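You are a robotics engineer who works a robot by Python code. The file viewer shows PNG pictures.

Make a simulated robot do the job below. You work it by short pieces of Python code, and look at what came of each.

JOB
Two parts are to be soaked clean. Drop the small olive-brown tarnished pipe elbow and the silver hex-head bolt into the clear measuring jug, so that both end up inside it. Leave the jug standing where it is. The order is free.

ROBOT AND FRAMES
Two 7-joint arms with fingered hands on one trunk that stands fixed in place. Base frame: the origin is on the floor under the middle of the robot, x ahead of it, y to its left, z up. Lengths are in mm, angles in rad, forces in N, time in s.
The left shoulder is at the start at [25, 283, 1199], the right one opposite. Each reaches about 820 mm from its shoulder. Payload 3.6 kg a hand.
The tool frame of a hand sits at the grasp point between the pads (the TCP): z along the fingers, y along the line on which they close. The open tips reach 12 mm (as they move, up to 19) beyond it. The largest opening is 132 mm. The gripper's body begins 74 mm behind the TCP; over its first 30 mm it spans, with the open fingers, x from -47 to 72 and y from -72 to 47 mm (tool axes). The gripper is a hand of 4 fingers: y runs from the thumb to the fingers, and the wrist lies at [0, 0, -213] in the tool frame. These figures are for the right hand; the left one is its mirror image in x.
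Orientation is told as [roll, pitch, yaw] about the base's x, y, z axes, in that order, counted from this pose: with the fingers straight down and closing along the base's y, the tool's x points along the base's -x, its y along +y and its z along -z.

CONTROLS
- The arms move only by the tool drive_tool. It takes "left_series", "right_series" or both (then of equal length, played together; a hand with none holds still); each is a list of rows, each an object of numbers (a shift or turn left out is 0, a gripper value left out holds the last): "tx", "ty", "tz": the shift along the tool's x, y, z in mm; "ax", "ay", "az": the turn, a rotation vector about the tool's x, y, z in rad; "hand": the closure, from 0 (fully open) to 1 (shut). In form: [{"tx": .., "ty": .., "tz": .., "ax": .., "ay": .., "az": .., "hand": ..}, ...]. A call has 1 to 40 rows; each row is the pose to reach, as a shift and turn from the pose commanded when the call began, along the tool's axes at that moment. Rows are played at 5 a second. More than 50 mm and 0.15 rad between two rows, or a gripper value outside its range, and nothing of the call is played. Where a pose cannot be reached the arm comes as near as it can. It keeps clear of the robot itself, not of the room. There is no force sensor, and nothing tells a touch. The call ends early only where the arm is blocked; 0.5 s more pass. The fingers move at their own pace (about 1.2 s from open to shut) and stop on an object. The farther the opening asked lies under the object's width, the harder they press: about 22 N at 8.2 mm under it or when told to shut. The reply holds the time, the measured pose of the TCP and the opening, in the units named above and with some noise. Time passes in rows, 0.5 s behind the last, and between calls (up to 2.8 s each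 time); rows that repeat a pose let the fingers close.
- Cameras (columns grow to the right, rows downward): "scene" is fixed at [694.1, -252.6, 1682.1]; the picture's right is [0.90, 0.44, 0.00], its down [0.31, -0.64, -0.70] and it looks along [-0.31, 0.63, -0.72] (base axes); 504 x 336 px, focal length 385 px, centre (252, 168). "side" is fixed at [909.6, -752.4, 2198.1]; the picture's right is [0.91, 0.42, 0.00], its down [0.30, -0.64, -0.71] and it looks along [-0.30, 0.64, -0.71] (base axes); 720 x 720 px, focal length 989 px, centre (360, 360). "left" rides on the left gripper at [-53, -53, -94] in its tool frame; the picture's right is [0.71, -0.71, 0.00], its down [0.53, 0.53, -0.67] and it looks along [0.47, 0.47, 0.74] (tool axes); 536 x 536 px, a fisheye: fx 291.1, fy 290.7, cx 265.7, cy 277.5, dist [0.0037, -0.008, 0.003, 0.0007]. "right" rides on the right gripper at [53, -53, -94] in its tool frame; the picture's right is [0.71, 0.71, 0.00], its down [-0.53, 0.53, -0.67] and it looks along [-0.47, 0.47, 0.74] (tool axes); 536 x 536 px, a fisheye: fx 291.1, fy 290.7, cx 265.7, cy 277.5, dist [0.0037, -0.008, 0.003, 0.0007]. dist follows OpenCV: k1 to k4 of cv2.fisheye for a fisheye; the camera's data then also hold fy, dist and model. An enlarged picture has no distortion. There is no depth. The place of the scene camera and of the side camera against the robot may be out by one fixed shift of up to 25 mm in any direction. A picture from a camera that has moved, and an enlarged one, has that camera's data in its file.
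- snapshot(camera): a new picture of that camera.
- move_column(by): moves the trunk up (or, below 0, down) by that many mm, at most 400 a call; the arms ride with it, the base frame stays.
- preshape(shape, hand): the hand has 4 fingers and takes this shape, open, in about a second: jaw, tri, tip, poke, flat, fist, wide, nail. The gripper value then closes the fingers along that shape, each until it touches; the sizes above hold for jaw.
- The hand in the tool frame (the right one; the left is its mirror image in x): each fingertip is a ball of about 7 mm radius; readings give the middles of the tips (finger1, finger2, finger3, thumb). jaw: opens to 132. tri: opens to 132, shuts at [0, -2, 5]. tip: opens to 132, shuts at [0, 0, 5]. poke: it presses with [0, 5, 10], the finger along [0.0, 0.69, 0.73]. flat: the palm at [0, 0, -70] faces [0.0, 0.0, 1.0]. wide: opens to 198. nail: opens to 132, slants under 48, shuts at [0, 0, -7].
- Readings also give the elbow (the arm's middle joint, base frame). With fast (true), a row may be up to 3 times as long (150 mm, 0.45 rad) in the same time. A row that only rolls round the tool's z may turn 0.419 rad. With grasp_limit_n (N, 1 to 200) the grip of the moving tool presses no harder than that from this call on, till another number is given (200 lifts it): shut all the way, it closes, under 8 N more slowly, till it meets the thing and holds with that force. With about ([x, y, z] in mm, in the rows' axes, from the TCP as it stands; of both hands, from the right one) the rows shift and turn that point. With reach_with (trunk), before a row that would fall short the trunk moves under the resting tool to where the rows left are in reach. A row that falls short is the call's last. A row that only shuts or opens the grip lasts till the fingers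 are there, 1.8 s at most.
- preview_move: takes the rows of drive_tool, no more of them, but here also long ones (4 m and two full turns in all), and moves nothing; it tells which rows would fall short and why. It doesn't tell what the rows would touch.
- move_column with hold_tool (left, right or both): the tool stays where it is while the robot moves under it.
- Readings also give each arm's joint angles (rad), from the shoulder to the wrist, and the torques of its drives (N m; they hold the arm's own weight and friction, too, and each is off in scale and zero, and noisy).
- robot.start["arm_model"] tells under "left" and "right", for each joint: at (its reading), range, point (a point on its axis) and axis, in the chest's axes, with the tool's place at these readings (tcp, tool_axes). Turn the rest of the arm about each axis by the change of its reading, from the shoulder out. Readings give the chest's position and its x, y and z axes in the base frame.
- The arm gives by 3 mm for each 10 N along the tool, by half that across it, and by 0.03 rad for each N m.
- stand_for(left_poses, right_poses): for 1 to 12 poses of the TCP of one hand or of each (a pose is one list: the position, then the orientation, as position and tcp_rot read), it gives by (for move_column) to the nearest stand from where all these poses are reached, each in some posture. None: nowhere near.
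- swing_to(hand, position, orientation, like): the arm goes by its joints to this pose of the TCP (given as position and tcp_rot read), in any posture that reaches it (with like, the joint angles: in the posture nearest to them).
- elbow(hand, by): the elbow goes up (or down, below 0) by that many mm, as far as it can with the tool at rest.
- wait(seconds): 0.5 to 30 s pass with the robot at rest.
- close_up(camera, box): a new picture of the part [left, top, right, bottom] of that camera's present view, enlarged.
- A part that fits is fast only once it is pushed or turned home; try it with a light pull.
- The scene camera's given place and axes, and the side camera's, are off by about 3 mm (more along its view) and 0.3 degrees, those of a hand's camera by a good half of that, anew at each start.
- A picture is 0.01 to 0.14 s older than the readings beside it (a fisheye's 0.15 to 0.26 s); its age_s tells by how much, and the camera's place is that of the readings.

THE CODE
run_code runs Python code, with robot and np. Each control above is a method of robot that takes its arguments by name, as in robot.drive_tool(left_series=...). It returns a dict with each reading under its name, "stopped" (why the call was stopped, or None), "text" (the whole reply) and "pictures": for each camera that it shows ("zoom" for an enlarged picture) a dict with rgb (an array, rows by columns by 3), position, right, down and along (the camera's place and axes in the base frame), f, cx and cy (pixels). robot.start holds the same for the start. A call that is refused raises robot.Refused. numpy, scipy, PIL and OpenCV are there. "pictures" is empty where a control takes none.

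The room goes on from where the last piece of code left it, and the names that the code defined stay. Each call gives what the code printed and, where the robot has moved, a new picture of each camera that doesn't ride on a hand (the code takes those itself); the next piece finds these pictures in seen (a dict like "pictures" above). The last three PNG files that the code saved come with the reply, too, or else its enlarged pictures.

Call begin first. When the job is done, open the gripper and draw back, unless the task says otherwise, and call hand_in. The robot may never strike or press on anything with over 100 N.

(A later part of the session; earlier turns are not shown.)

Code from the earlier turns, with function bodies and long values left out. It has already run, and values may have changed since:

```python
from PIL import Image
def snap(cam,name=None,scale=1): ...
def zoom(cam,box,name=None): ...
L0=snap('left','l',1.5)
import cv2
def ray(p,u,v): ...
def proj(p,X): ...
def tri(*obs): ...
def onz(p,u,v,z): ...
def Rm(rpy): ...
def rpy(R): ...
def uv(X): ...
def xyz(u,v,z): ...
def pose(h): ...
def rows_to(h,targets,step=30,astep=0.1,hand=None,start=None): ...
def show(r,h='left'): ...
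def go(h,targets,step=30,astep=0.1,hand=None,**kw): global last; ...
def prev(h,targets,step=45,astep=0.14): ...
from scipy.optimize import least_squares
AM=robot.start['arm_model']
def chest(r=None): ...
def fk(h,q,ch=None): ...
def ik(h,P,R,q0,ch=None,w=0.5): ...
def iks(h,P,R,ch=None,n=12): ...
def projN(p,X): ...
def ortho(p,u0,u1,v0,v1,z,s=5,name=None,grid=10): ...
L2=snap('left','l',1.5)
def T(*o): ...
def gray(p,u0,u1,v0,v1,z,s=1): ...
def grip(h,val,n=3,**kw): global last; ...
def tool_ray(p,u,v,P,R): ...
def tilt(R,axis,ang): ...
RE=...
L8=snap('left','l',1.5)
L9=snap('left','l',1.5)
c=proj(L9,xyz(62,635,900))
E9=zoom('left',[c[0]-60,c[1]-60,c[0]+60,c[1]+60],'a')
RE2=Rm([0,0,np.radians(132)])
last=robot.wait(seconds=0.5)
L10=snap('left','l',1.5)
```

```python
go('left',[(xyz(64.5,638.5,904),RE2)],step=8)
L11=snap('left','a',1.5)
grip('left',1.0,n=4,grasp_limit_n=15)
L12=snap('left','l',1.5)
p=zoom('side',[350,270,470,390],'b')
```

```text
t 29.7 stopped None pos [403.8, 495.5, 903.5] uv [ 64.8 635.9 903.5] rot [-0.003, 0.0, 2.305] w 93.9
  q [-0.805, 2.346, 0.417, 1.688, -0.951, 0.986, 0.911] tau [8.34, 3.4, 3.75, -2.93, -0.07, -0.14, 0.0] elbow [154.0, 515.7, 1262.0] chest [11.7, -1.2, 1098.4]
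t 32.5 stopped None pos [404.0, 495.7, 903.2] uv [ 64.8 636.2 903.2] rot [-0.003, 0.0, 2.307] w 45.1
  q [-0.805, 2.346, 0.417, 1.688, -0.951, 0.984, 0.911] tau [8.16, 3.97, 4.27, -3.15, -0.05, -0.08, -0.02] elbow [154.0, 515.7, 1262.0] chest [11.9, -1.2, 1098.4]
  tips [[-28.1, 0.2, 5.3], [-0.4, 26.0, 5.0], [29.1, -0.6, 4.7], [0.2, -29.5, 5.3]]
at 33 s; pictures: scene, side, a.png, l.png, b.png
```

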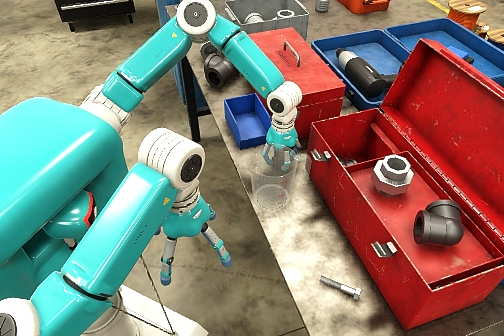

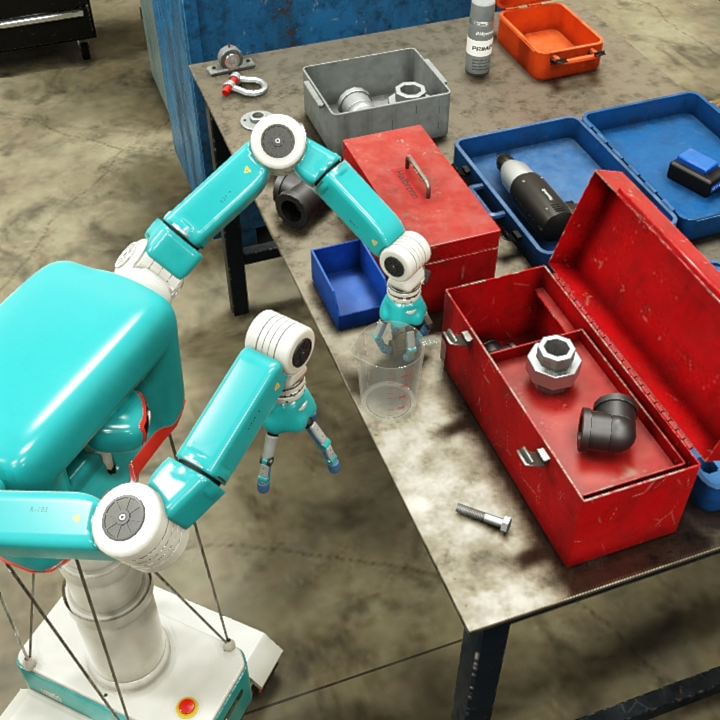

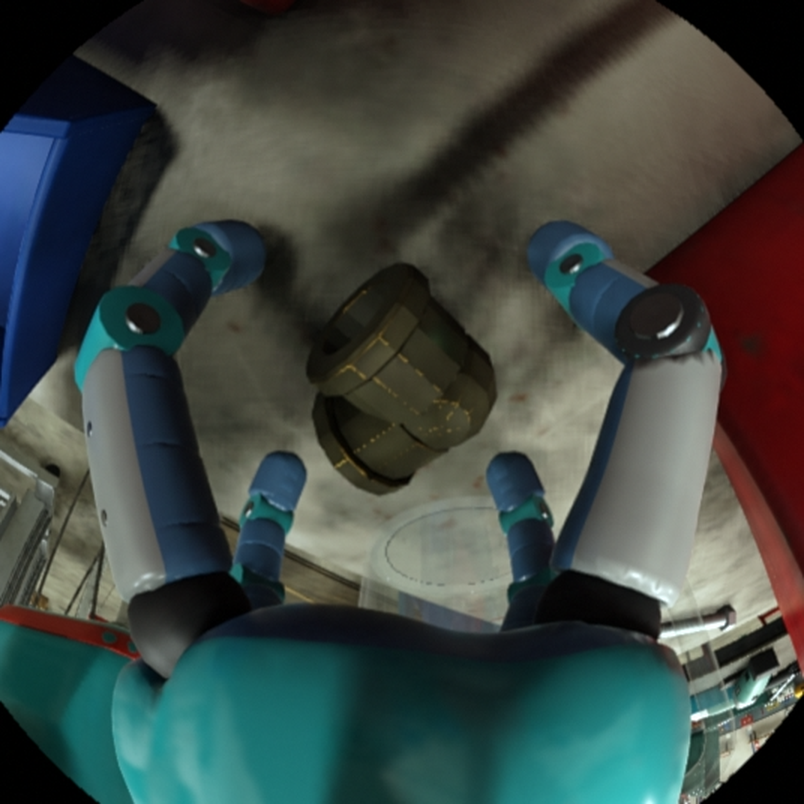

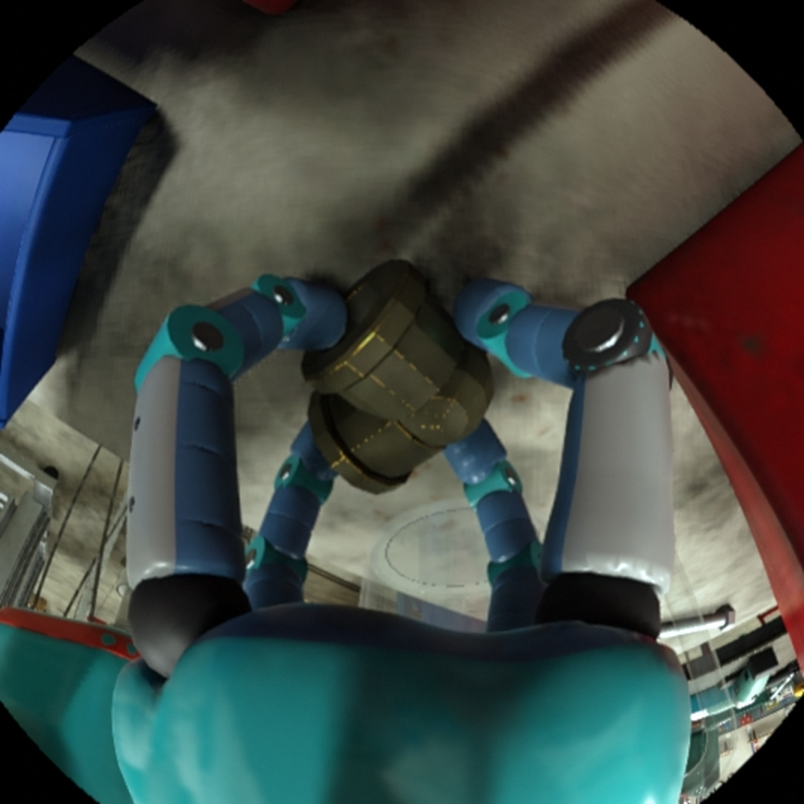

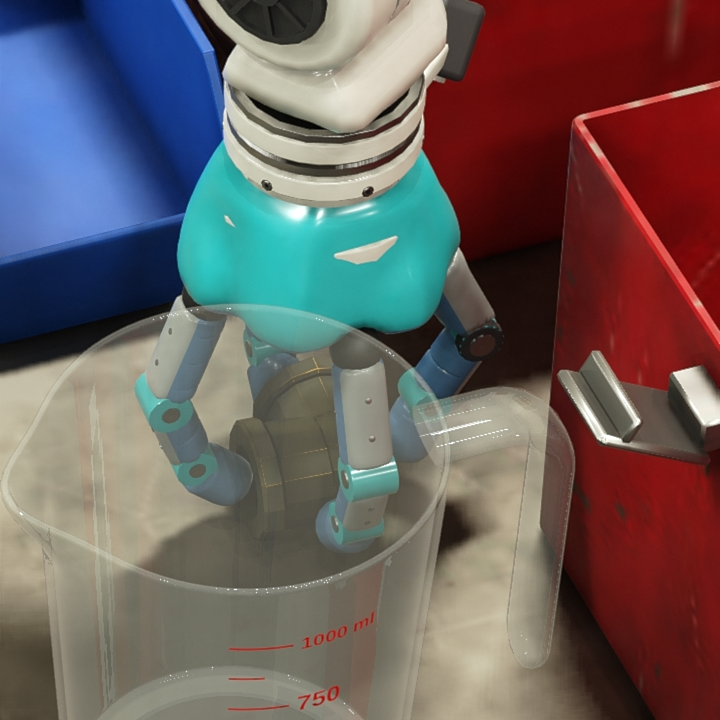

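```python
go('left',[(xyz(65,637,930),RE2)],step=7)
print(last['left_fingertips'])
go('left',[(xyz(65,637,1100),RE2)],step=18)
print(last['left_fingertips'])
L13=snap('left','l',1.5)
# rim fit from earlier views
rimpts=[(L9,[(344,470),(352,435),(385,407),(443,393),(500,402),(540,440),(410,529),(450,529),(360,510)]),
        (L0,[(149,110),(165,65),(215,44),(200,177),(165,158),(245,163)]),
        (L2,[(556,270),(735,245),(715,198),(685,181),(572,340),(720,330)])]
def res(x):
    out=[]
    for p,l in rimpts:
        for u,v in l:
            X=uv(onz(p,u/1.5-.17,v/1.5-.17,x[2]));out.append(np.hypot(X[0]-x[0],X[1]-x[1])-x[3])
    return np.array(out)
s=least_squares(res,[-45,570,1030,58],loss='soft_l1');print(s.x,res(s.x))
ortho(L9,-130,40,480,690,s.x[2],s=4,name='b')
```

```text
t 33.8 stopped None pos [405.2, 497.9, 929.3] uv [ 65.5 638.6 929.3] rot [0.002, -0.002, 2.3] w 45.1
  q [-0.731, 2.327, 0.41, 1.67, -0.941, 1.072, 0.892] tau [8.57, 4.31, 4.15, -2.97, -0.13, -0.16, 0.02] elbow [145.6, 518.0, 1266.7] chest [12.0, -1.1, 1098.4]
[[-28.1, 0.2, 5.3], [-0.4, 26.0, 5.0], [29.1, -0.6, 4.7], [0.2, -29.5, 5.3]]
t 36.2 stopped None pos [405.2, 496.0, 1100.3] uv [  64.2  637.2 1100.3] rot [0.002, -0.002, 2.3] w 45.1
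  q [-0.403, 2.339, 0.457, 1.449, -0.853, 1.555, 0.834] tau [6.93, 7.61, 4.72, -3.52, -0.05, -0.15, -0.02] elbow [117.0, 504.3, 1301.7] chest [11.9, -1.2, 1098.5]
[[-28.1, 0.2, 5.3], [-0.4, 26.0, 5.0], [29.1, -0.6, 4.7], [0.2, -29.5, 5.3]]
[ -43.2  567.2 1026.8   60.2] [-0.1  2.4  3.1  1.7  0.2 -2.1  0.6 -1.7  3.4  0.7  4.  -1.2 -0.6 -0.  -5.1 -1.4 -0.9  0.3 -1.2 -2.5  7.5]
at 36 s; pictures: scene, side, l.png, b.png
```

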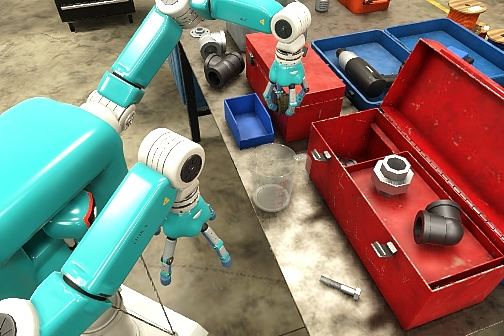

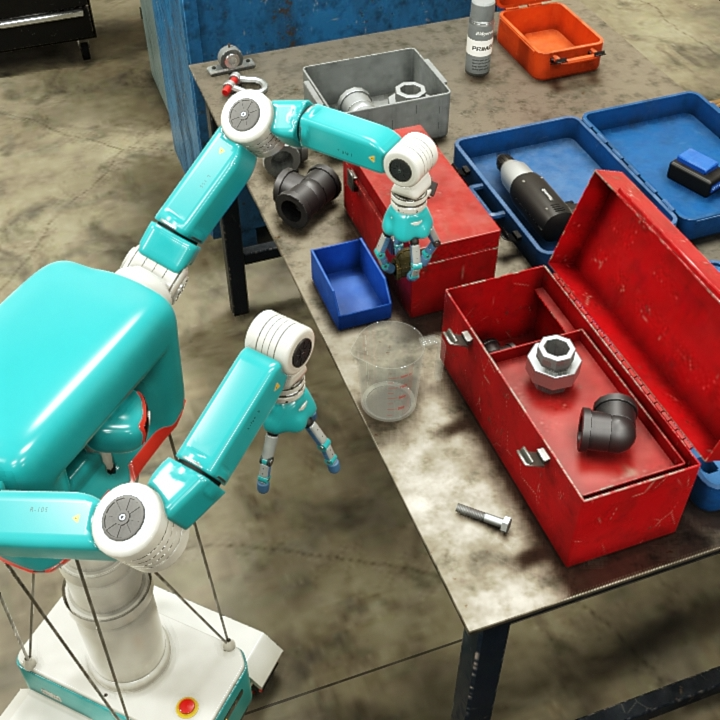

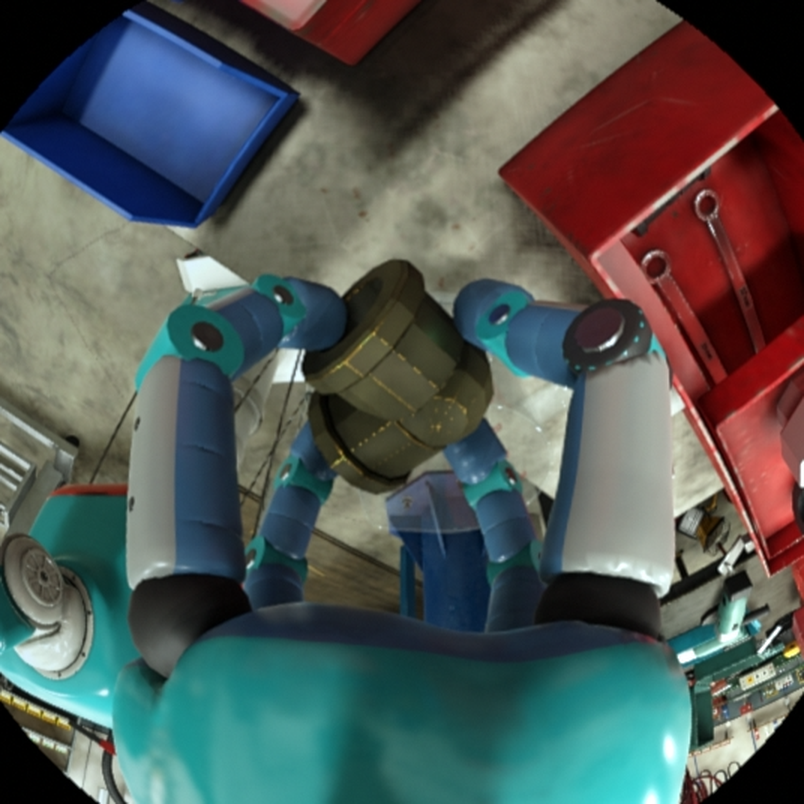

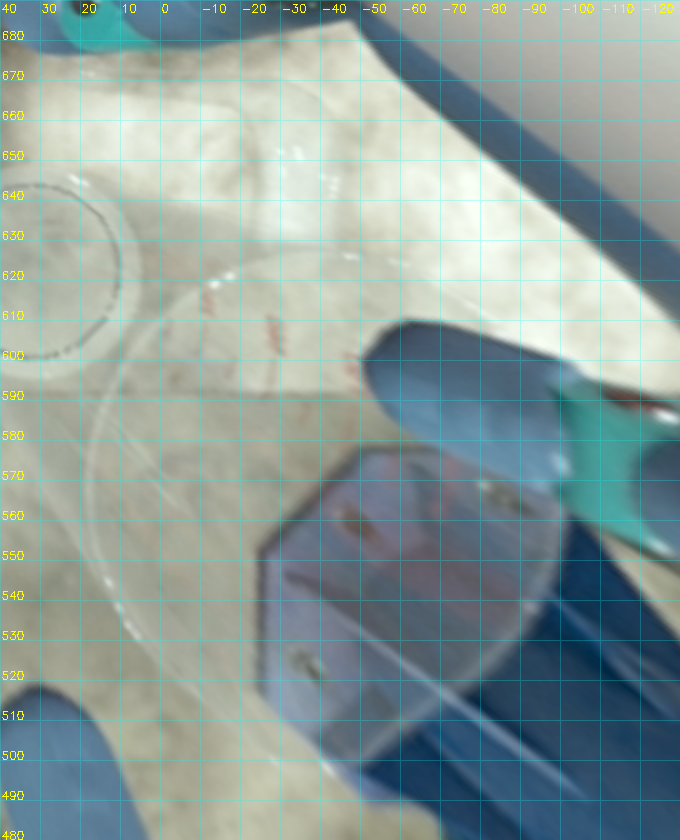

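```python
JU,JV=-43.5,568.
go('left',[(xyz(JU,JV,1100),RE2),(xyz(JU,JV,1062),RE2)],step=15)
last=robot.wait(seconds=0.5);show(last)
L14=snap('left','l',1.5)
def overlay(p,pts,name,scale=1.5):
    im=cv2.resize(p['rgb'],None,fx=scale,fy=scale,interpolation=cv2.INTER_CUBIC)
    for X in pts:
        c=(proj(p,X)+.5)*scale-.5;cv2.circle(im,(int(round(c[0])),int(round(c[1]))),2,(255,0,255),-1)
    Image.fromarray(im).save(name+'.png')
ring=[xyz(JU+59*np.cos(a),JV+59*np.sin(a),1028) for a in np.linspace(0,2*np.pi,24,endpoint=False)]
overlay(L14,ring,'l')
p=zoom('side',[320,260,480,420],'b')
```

```text
t 39.1 stopped None pos [431.9, 373.6, 1061.1] uv [ -41.2  569.6 1061.1] rot [-0.003, -0.001, 2.308] w 45.1
  q [-0.67, 2.457, 0.819, 1.618, -0.873, 1.422, 1.189] tau [9.15, 2.71, 4.63, -3.46, -0.02, -0.18, 0.0] elbow [159.4, 479.1, 1298.6] chest [11.2, -1.3, 1097.8]
t 39.6 stopped None pos [431.9, 373.4, 1061.1] uv [ -41.4  569.4 1061.1] rot [-0.001, -0.001, 2.308] w 45.1
  q [-0.67, 2.457, 0.817, 1.618, -0.873, 1.422, 1.189] tau [9.39, 2.78, 4.74, -3.69, -0.04, -0.07, -0.02] elbow [159.4, 479.1, 1298.6] chest [11.2, -1.2, 1097.8]
at 40 s; pictures: scene, side, l.png, b.png
```

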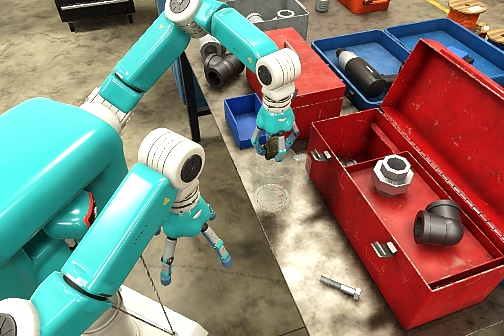

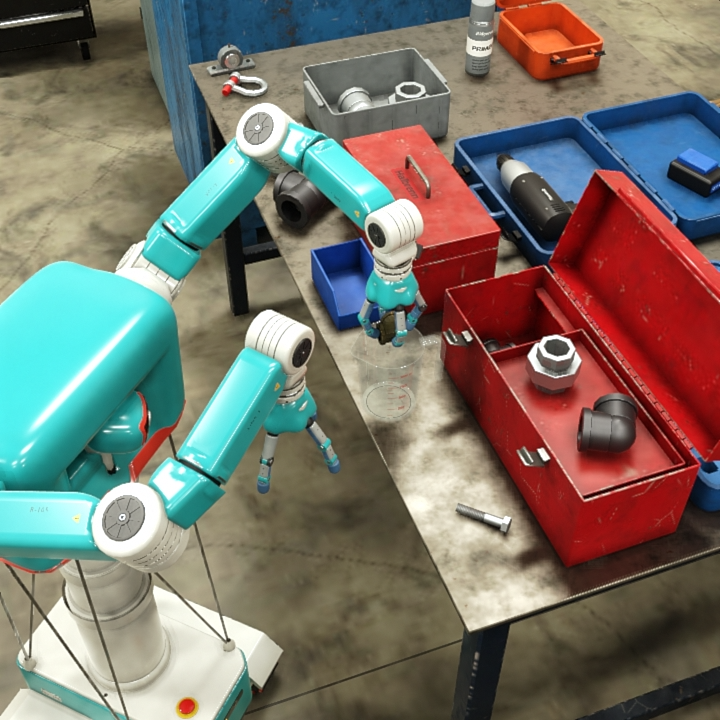

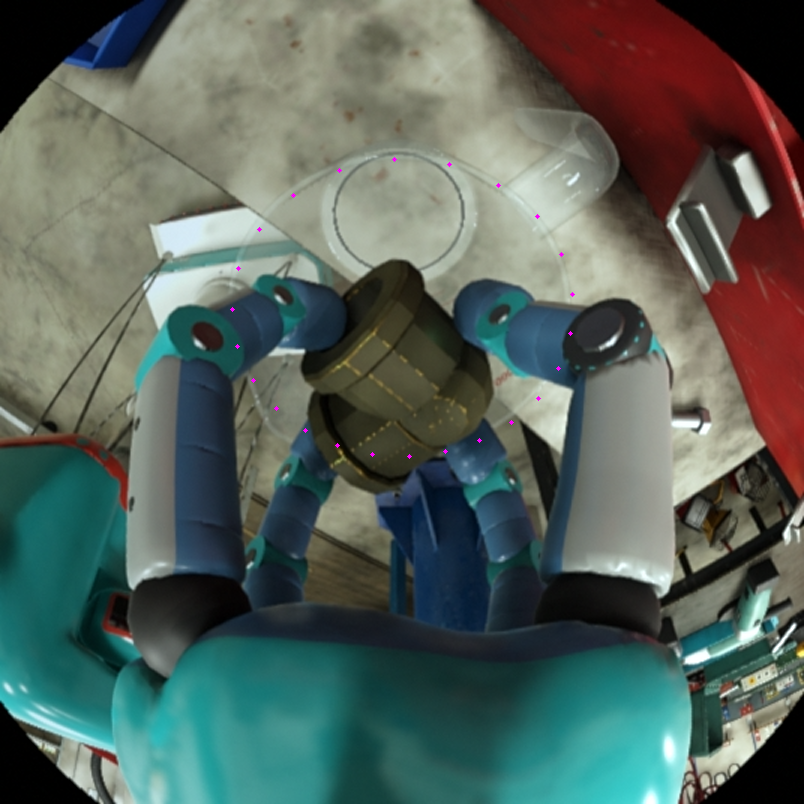

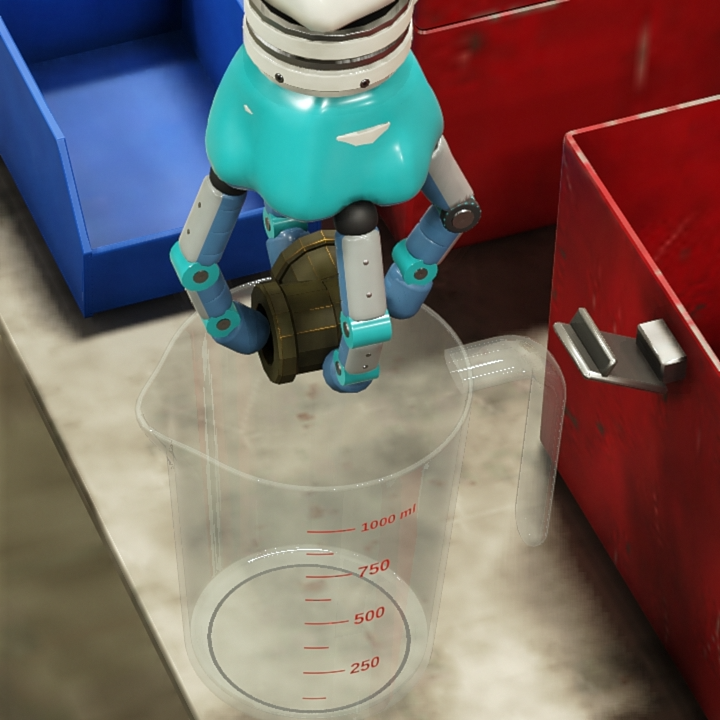

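```python
go('left',[(xyz(JU+.5,JV+1,1022),RE2)],step=8)
p=zoom('side',[320,260,480,420],'a')
last=robot.drive_tool(left_series=[{'hand':0.6}]*2+[{'hand':0.53}]*4);show(last);print(last['left_fingertips'])
L15=snap('left','l',1.5)
p=zoom('side',[320,280,480,440],'b')
```

```text
t 41.1 stopped None pos [435.0, 369.8, 1023.5] uv [ -46.1  569.1 1023.5] rot [-0.003, -0.001, 2.308] w 44.8
  q [-0.723, 2.468, 0.787, 1.674, -0.895, 1.312, 1.208] tau [9.39, 2.32, 4.76, -3.37, -0.06, -0.06, -0.01] elbow [170.3, 477.0, 1293.7] chest [11.2, -1.2, 1097.8]
t 43.0 stopped None pos [434.8, 369.8, 1024.0] uv [ -46.   568.9 1024. ] rot [-0.003, -0.001, 2.308] w 61.0
  q [-0.723, 2.468, 0.787, 1.674, -0.895, 1.314, 1.208] tau [8.75, 2.31, 4.42, -3.37, -0.06, -0.09, -0.03] elbow [170.3, 477.0, 1293.7] chest [11.1, -1.2, 1097.8]
[[-37.8, -0.5, 5.9], [0.4, 37.4, 4.6], [38.4, -0.1, 4.9], [0.0, -36.6, 4.8]]
at 43 s; pictures: scene, side, a.png, l.png, b.png
```

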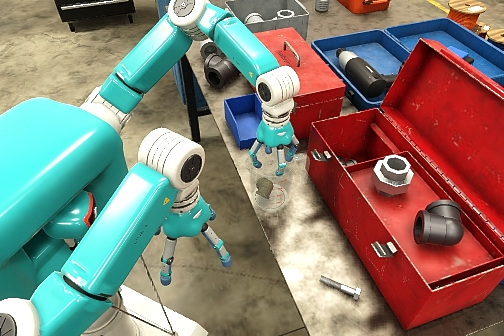

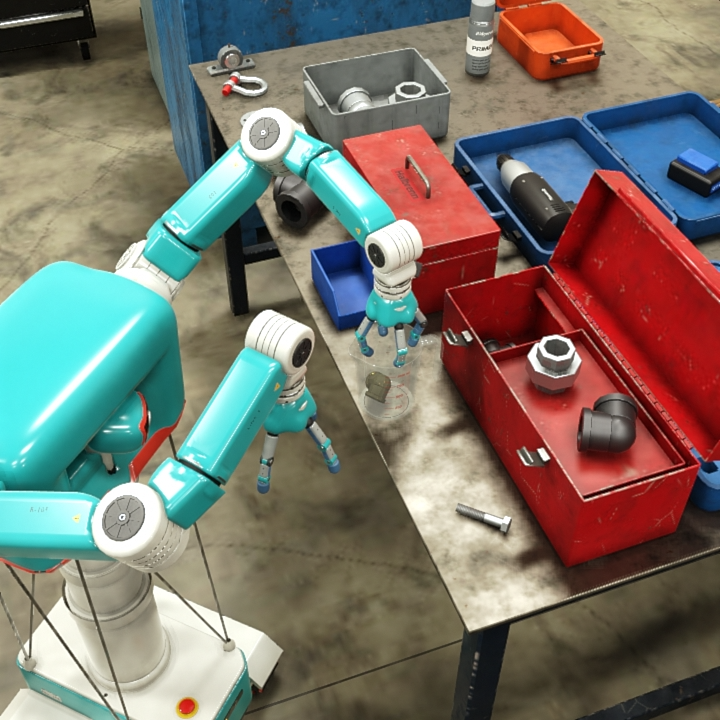

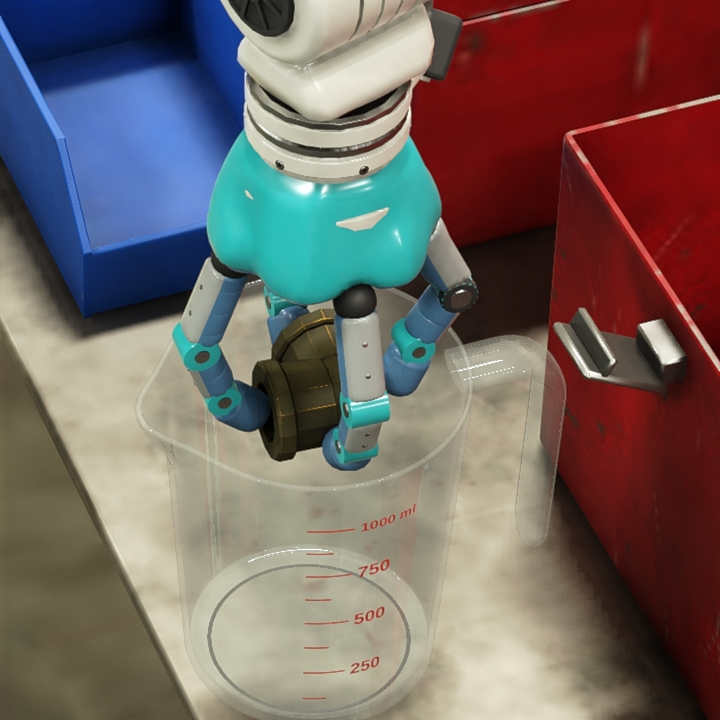

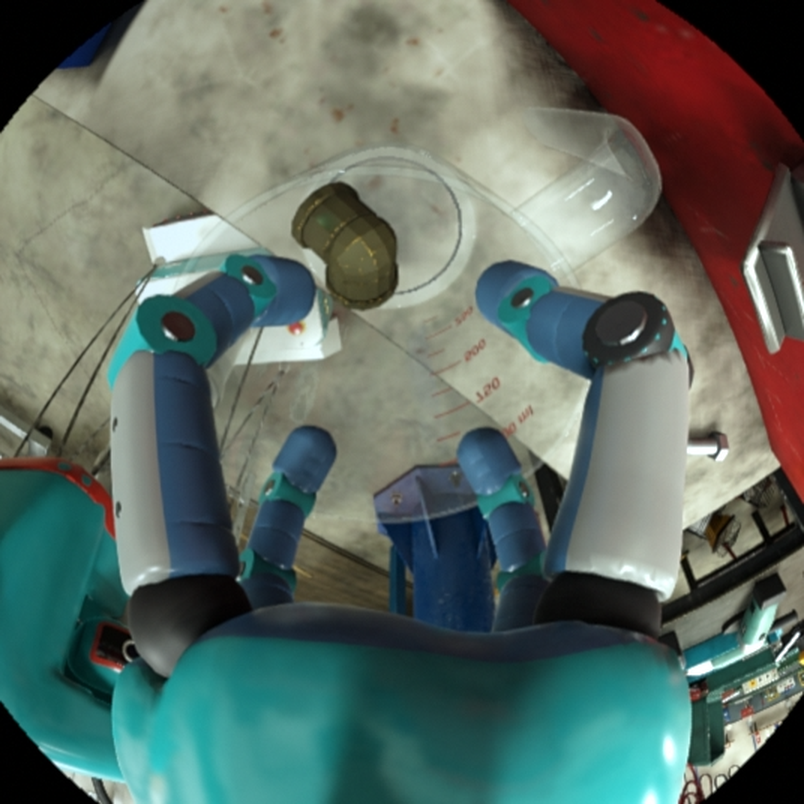

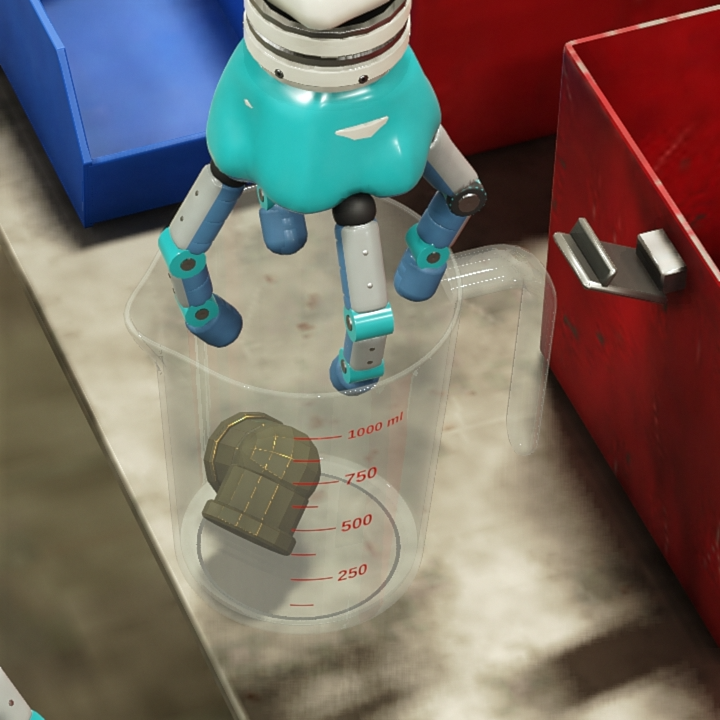

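```python
go('left',[(xyz(JU-1,JV,1160),RE2)],step=20)
go('left',[(np.array([520,270,1170]),Rm([0,-0.1,0]))],step=30,astep=0.12)
for sh in ('tip','nail'):
    last=robot.preshape(shape=sh,hand='left');print(sh,last['left_fingertips'])
    grip('left',0.7)
    p=zoom('side',[380,200,600,420],sh)
L16=snap('left','l',1.5)
```

```text
t 44.8 stopped None pos [431.9, 371.4, 1159.6] uv [ -42.8  568.  1159.6] rot [-0.002, 0.003, 2.297] w 61.0
  q [-0.562, 2.527, 0.857, 1.381, -0.785, 1.676, 1.101] tau [8.43, 3.32, 3.91, -3.34, -0.07, -0.11, -0.02] elbow [157.5, 455.1, 1324.4] chest [12.0, -0.6, 1097.7]
t 46.6 stopped None pos [458.8, 339.9, 1161.0] uv [ -84.1  564.8 1161. ] rot [-0.027, -0.019, 1.589] w 61.0
  q [-0.988, 2.56, 1.51, 1.272, -1.087, 1.848, 0.557] tau [10.48, -0.47, 4.26, -2.14, 0.02, -0.17, 0.02] elbow [206.1, 456.5, 1278.9] chest [11.9, -0.7, 1098.0]
tip [[-92.5, -0.3, -7.7], [0.0, 71.5, 4.6], [91.5, 0.5, -6.0], [0.0, -72.6, 5.4]]
t 50.2 stopped None pos [458.9, 340.0, 1160.9] uv [ -84.1  564.9 1160.9] rot [-0.029, -0.019, 1.589] w 40.4
  q [-0.986, 2.56, 1.506, 1.272, -1.086, 1.847, 0.559] tau [10.03, -0.43, 4.64, -2.41, -0.06, -0.1, -0.02] elbow [206.1, 456.5, 1278.9] chest [12.1, -0.5, 1098.0]
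  tips [[-96.3, -0.3, -9.2], [-0.9, 26.3, 4.7], [95.4, 0.0, -8.7], [-0.2, -27.8, 5.2]]
nail [[-96.3, -0.3, -9.2], [-0.4, 71.1, 5.8], [95.4, 0.0, -8.7], [0.0, -71.9, 6.4]]
t 54.1 stopped None pos [458.9, 340.0, 1160.9] uv [ -84.1  564.9 1160.9] rot [-0.027, -0.017, 1.589] w 40.1
  q [-0.986, 2.56, 1.506, 1.272, -1.086, 1.847, 0.559] tau [10.0, -0.48, 4.67, -2.34, -0.06, -0.1, -0.02] elbow [206.1, 456.5, 1278.9] chest [12.1, -0.5, 1098.0]
  tips [[-95.5, -0.7, -8.1], [0.1, 27.3, -7.1], [94.1, 0.5, -8.0], [0.0, -27.0, -6.4]]
at 54 s; pictures: scene, side, tip.png, nail.png, l.png
```

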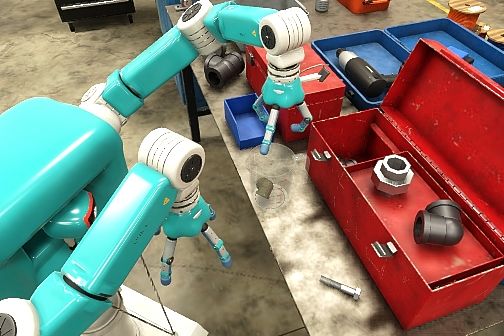

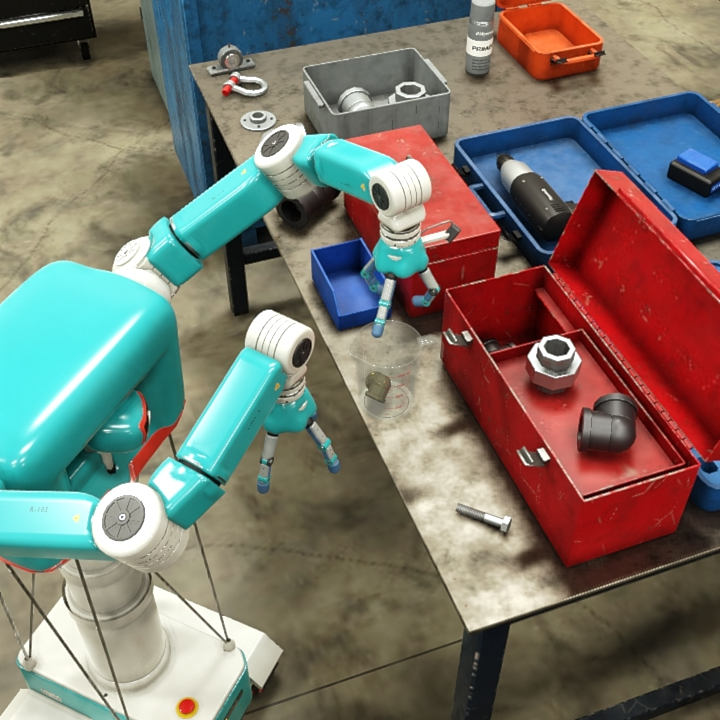

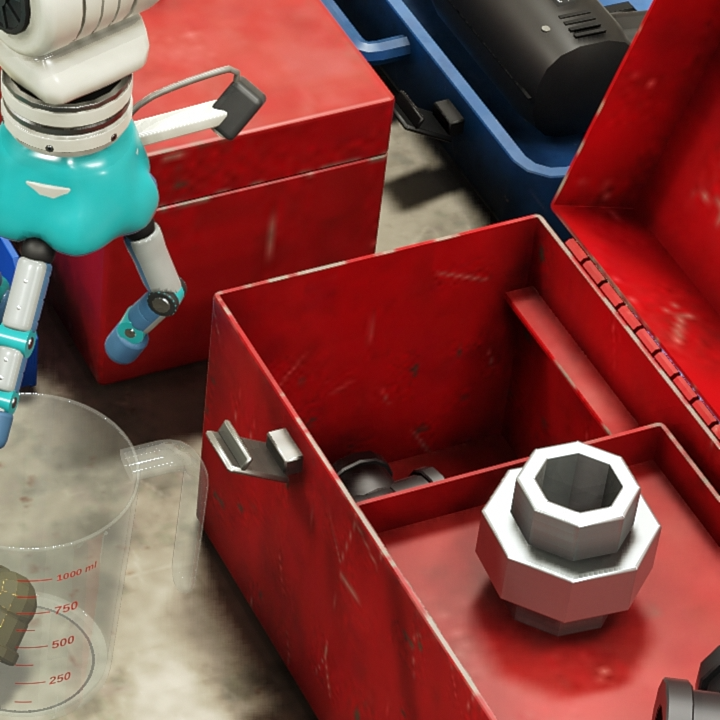

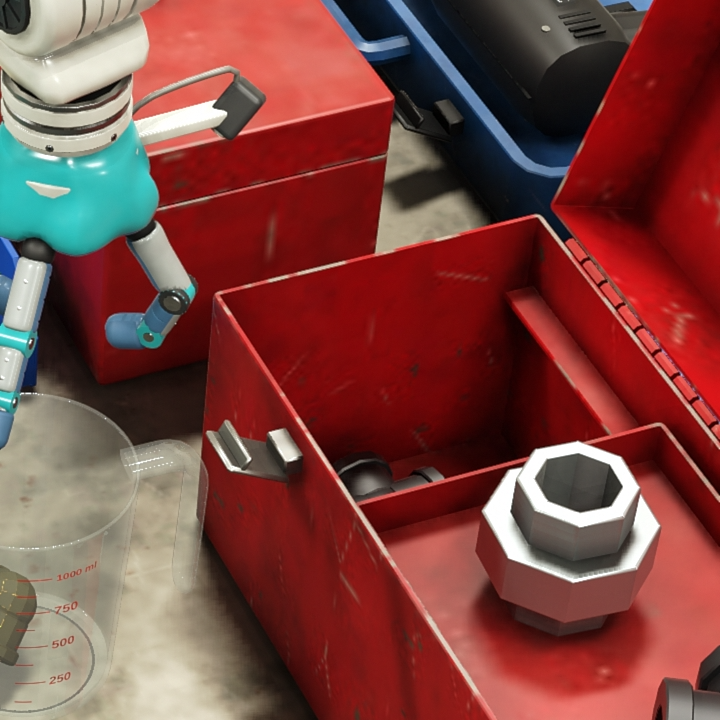

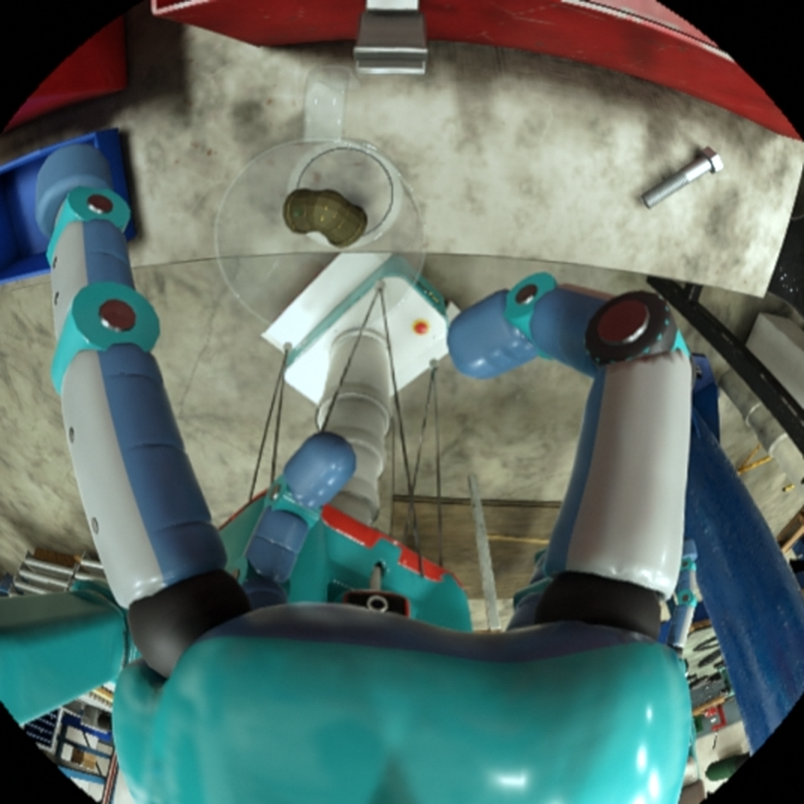

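```python
c=proj(L16,xyz(-340,613,892));B1=zoom('left',[c[0]-45,c[1]-45,c[0]+45,c[1]+45],'a')
ortho(B1,-400,-280,560,680,892,s=6,name='b')
R1=snap('right','r',1.5)
print(chest())
# max wrist reach
m=AM['left']
for q4 in (0.035,0.1,0.2,0.3,0.4,0.5):
    pts=fk('left',[1.3,0.3,1.5,q4,0,0,0])[2];print(q4,np.linalg.norm(pts[5]-pts[1]),pts[1])
for x in (650,660,695):
    for pit in (0.1,0.14,0.18,0.22,0.26,0.3,0.34,0.38):
        t=robot.stand_for(left_poses=[[x,200,897,0,-pit,0]])['text']
        if 'None' not in t: print(x,pit,t);break
```

```text
(array([  12.1,   -0.5, 1098. ]), array([[ 1.,  0.,  0.],
       [ 0.,  1.,  0.],
       [-0.,  0.,  1.]]))
0.035 601.0237354537054 [  51.3  277.7 1111.7]
0.1 602.2568732206897 [  51.3  277.7 1111.7]
0.2 602.9135879639309 [  51.3  277.7 1111.7]
0.3 602.0656020494732 [  51.3  277.7 1111.7]
0.4 599.7150513260735 [  51.3  277.7 1111.7]
0.5 595.8678472450966 [  51.3  277.7 1111.7]
650 0.3 by: -100.0
660 0.38 by: -100.0
at 54 s; pictures: scene, side, a.png, b.png, r.png
```

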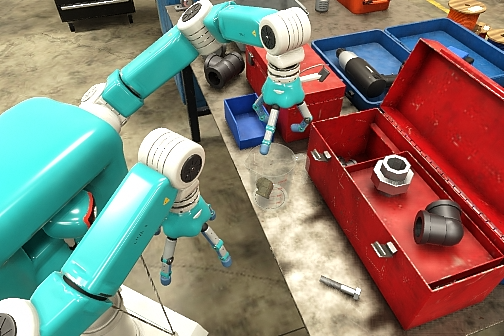

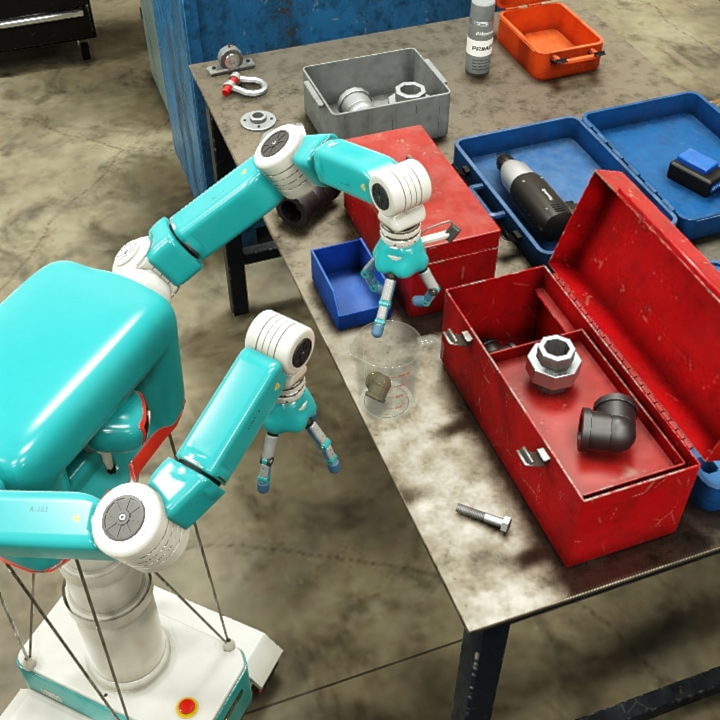

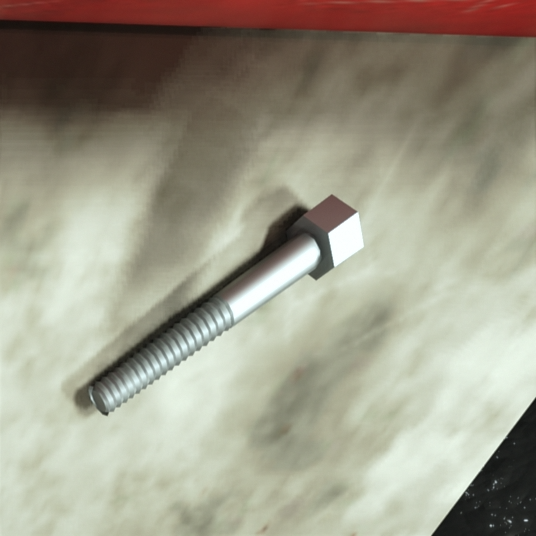

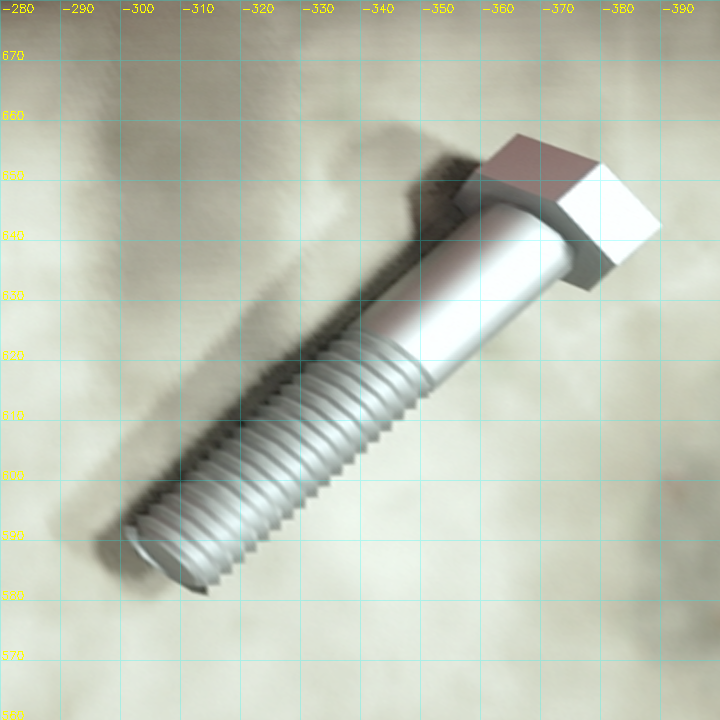

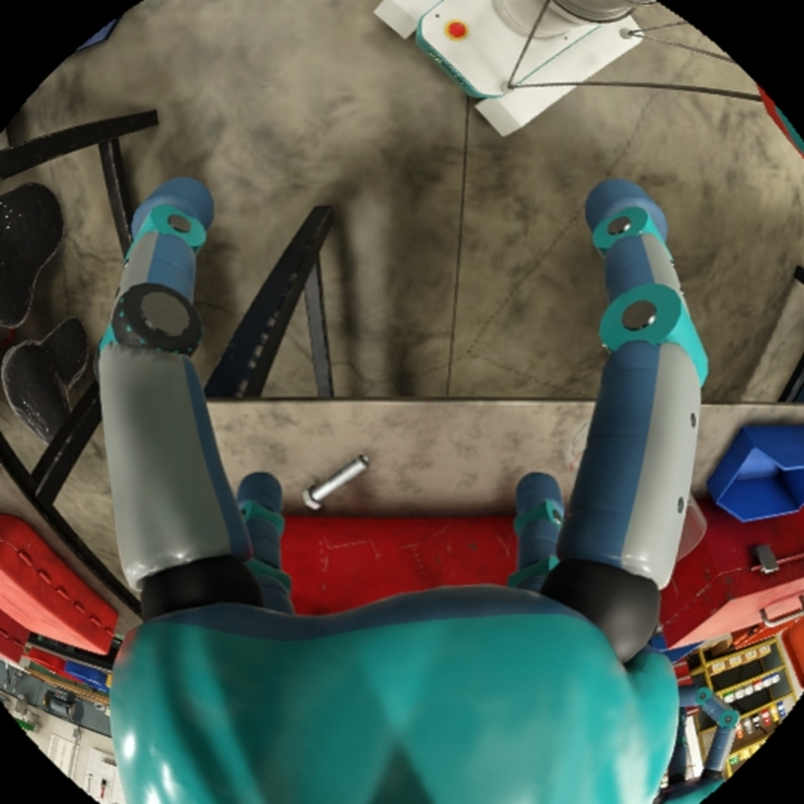

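```python
last=robot.preshape(shape='tri',hand='left');print(last['left_fingertips'])
grip('left',0.8)
snap('left','l',1.5)
for x,pit in ((647,0.0),(647,0.05),(647,0.12),(683,0.15),(683,0.2),(683,0.3)):
    for yaw in (0,np.pi):
        R=tilt(Rm([0,0,yaw-0.06]),[0,1,0],-pit)
        q,e=ik('left',np.array([x,196,896.]),R,np.array([1.6,0.2,2.2,0.8,0.9,1.2,-1.0 if yaw else 2]),w=0.1)
        print(x,pit,round(yaw,1),np.round(q,2).tolist(),round(e,1),fk('left',q)[2][3])
```

```text
[[-71.0, -0.2, 6.9], [0.4, 70.5, 5.0], [74.0, 0.2, 5.3], [0.1, -71.8, 6.0]]
t 57.8 stopped None pos [458.9, 340.0, 1160.9] uv [ -84.1  564.9 1160.9] rot [-0.028, -0.019, 1.589] w 24.7
  q [-0.986, 2.56, 1.506, 1.272, -1.086, 1.847, 0.559] tau [9.96, -0.48, 4.56, -2.32, -0.06, -0.09, -0.03] elbow [206.1, 456.5, 1278.9] chest [12.1, -0.5, 1098.0]
  tips [[-20.5, 0.4, 4.8], [-1.1, 18.6, 5.1], [19.0, 0.2, 4.9], [0.7, -20.0, 5.8]]
647 0.0 0 [2.09, -0.22, 2.55, 1.78, 1.98, 1.03, 2.98] 219.0 [ 307.2  103.5 1183.9]
647 0.0 3.1 [1.76, 0.05, 2.31, 0.38, 1.17, 1.47, 1.46] 0.0 [ 358.3  208.6 1125.6]
647 0.05 0 [2.09, -0.23, 2.55, 1.78, 2.02, 1.02, 2.98] 209.1 [ 306.4  101.6 1181.9]
647 0.05 3.1 [1.83, -0.04, 2.3, 0.61, 1.22, 1.38, 1.35] 0.0 [ 349.   176.6 1137.9]
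647 0.12 0 [2.08, -0.24, 2.55, 1.77, 2.07, 1.0, 2.98] 195.2 [ 305.1   98.6 1178.7]
647 0.12 3.1 [1.89, -0.12, 2.3, 0.8, 1.28, 1.29, 1.25] 0.0 [ 338.4  150.3 1146.6]
683 0.15 0 [2.04, -0.23, 2.55, 1.67, 2.13, 0.93, 2.98] 202.6 [ 311.7  106.1 1170.5]
683 0.15 3.1 [1.64, 0.09, 1.64, 0.19, 1.8, 1.42, 1.54] 1.2 [ 362.9  234.3 1112.1]
683 0.2 0 [2.04, -0.24, 2.55, 1.66, 2.17, 0.91, 2.98] 192.1 [ 310.8  104.1 1167.8]
683 0.2 3.1 [1.8, -0.02, 2.29, 0.53, 1.23, 1.24, 1.38] 0.0 [ 352.7  187.2 1131.7]
683 0.3 0 [2.03, -0.26, 2.55, 1.64, 2.25, 0.88, 2.98] 171.0 [ 308.8   99.7 1162.3]
683 0.3 3.1 [1.88, -0.13, 2.31, 0.81, 1.33, 1.09, 1.22] 0.0 [ 338.   148.9 1143.9]
at 58 s; pictures: scene, side, l.png
```

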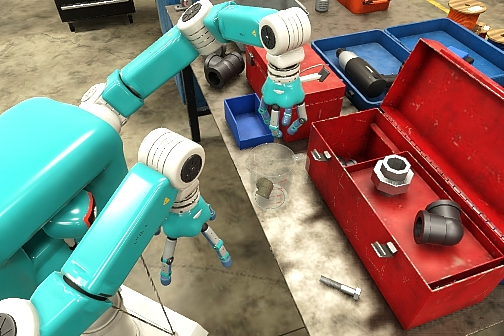

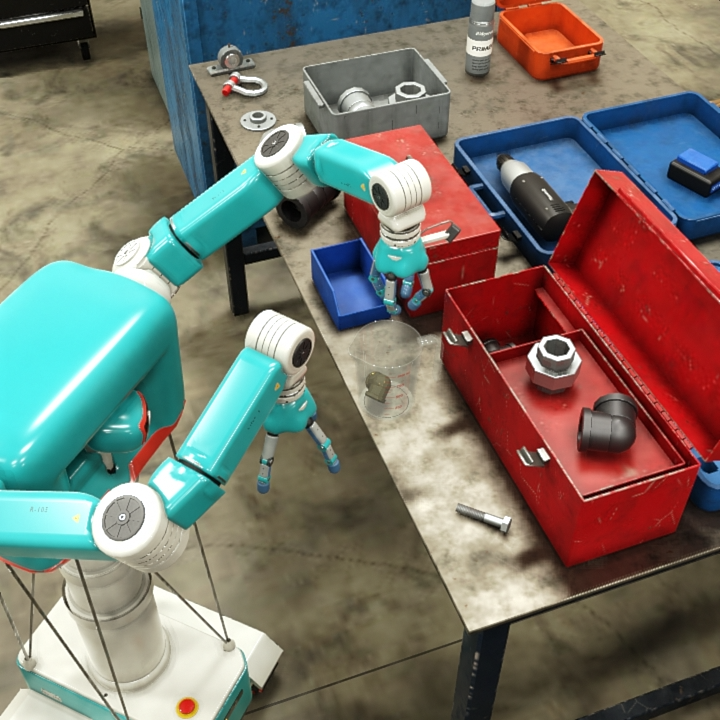

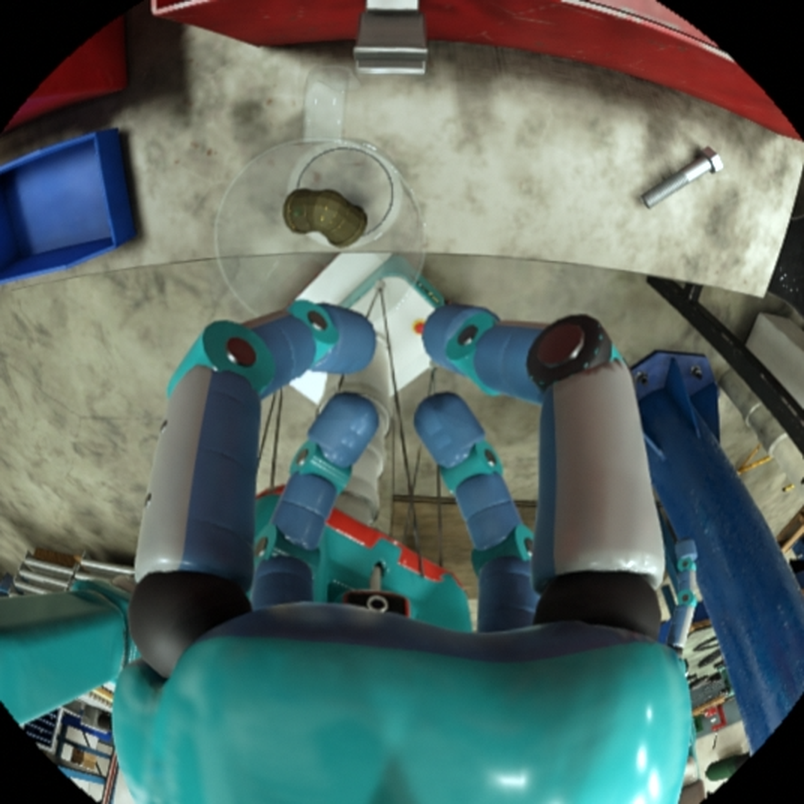

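```python
RBt=tilt(Rm([0,0,np.pi-0.06]),[0,1,0],-0.1)
print('bolt');iks('left',[655,196,896],RBt,n=25)
print('mid');iks('left',[500,300,1200],Rm([0,0,np.pi]),n=25)
```

```text
bolt
[1.73, -0.12, 1.89, 0.65, 1.61, 1.46, 1.3] 0.0 elbow [ 345.9  166.1 1112.9]
[1.38, 0.02, 0.53, 0.64, 2.84, 1.78, 1.55] 0.0 elbow [ 351.7  216.6 1045.8]
[1.6, -0.13, 1.44, 0.65, 1.99, 1.59, 1.34] 0.0 elbow [ 346.2  172.2 1084.7]
[1.68, 0.49, -1.71, 0.65, 1.94, -1.32, -1.17] 0.0 elbow [ 364.1  295.6 1142.3]
[1.89, -0.0, 2.55, 0.64, 1.0, 1.25, 1.36] 0.0 elbow [ 348.5  179.2 1154.1]
[1.48, 0.44, -1.01, 0.65, -1.87, 1.55, 1.97] 0.0 elbow [ 363.9  299.8 1093.8]
[1.44, -0.06, 0.85, 0.65, 2.52, 1.74, 1.46] 0.0 elbow [ 349.1  197.  1054.9]
[1.34, 0.18, -0.02, 0.64, 0.28, -1.79, -1.4] 0.0 elbow [ 356.9  253.6 1045.9]
[1.8, 0.44, -2.15, 0.65, -0.77, 1.2, 1.88] 0.0 elbow [ 362.   276.8 1166.4]
[1.35, 0.25, -0.25, 0.64, 0.51, -1.76, -1.33] 0.0 elbow [ 358.9  268.  1052.1]
[1.38, 0.02, 0.53, 0.64, 2.84, 1.78, 1.55] 0.0 elbow [ 351.7  216.6 1045.8]
[1.85, -0.05, 2.35, 0.65, 1.19, 1.31, 1.33] 0.0 elbow [ 347.3  172.4 1142.5]
[1.72, -0.12, 1.83, 0.65, 1.66, 1.48, 1.31] 0.0 elbow [ 345.8  166.3 1109. ]
[1.46, 0.43, -0.94, 0.65, -1.93, 1.58, 1.97] 0.0 elbow [ 363.7  298.4 1089.3]
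[1.71, -0.13, 1.8, 0.65, 1.68, 1.48, 1.31] 0.0 elbow [ 345.8  166.4 1107.1]
mid
[2.3, -0.01, 1.86, 1.16, 1.18, 1.99, 0.84] 0.0 elbow [ 289.   147.5 1286.2]
[2.42, 1.02, -2.11, 1.15, -0.77, 1.72, 1.99] 0.0 elbow [ 234.8  396.5 1348.4]
[2.05, 1.07, -1.38, 1.16, 1.98, -1.99, -0.96] 0.0 elbow [ 272.4  426.  1285.8]
[2.3, -0.01, 1.86, 1.16, 1.18, 1.99, 0.84] 0.0 elbow [ 289.   147.5 1286.2]
[2.3, -0.01, 1.86, 1.16, -1.96, -1.99, -2.3] 0.0 elbow [ 289.   147.5 1286.2]
[2.1, 1.07, -1.48, 1.16, -1.11, 1.95, 2.16] 0.0 elbow [ 266.7  424.4 1294.9]
[2.3, -0.01, 1.86, 1.16, 1.18, 1.99, 0.84] 0.0 elbow [ 289.   147.5 1286.2]
[2.42, 0.04, 2.1, 1.15, -2.13, -1.86, -2.23] 0.0 elbow [ 270.7  152.8 1315. ]
[2.28, 1.06, -1.82, 1.16, 2.21, -1.82, -1.06] 0.0 elbow [ 248.6  413.3 1324.7]
[2.21, 1.07, -1.68, 1.16, -1.01, 1.87, 2.11] 0.0 elbow [ 255.8  418.9 1312.7]
at 58 s; pictures: none, as the robot has not moved
```

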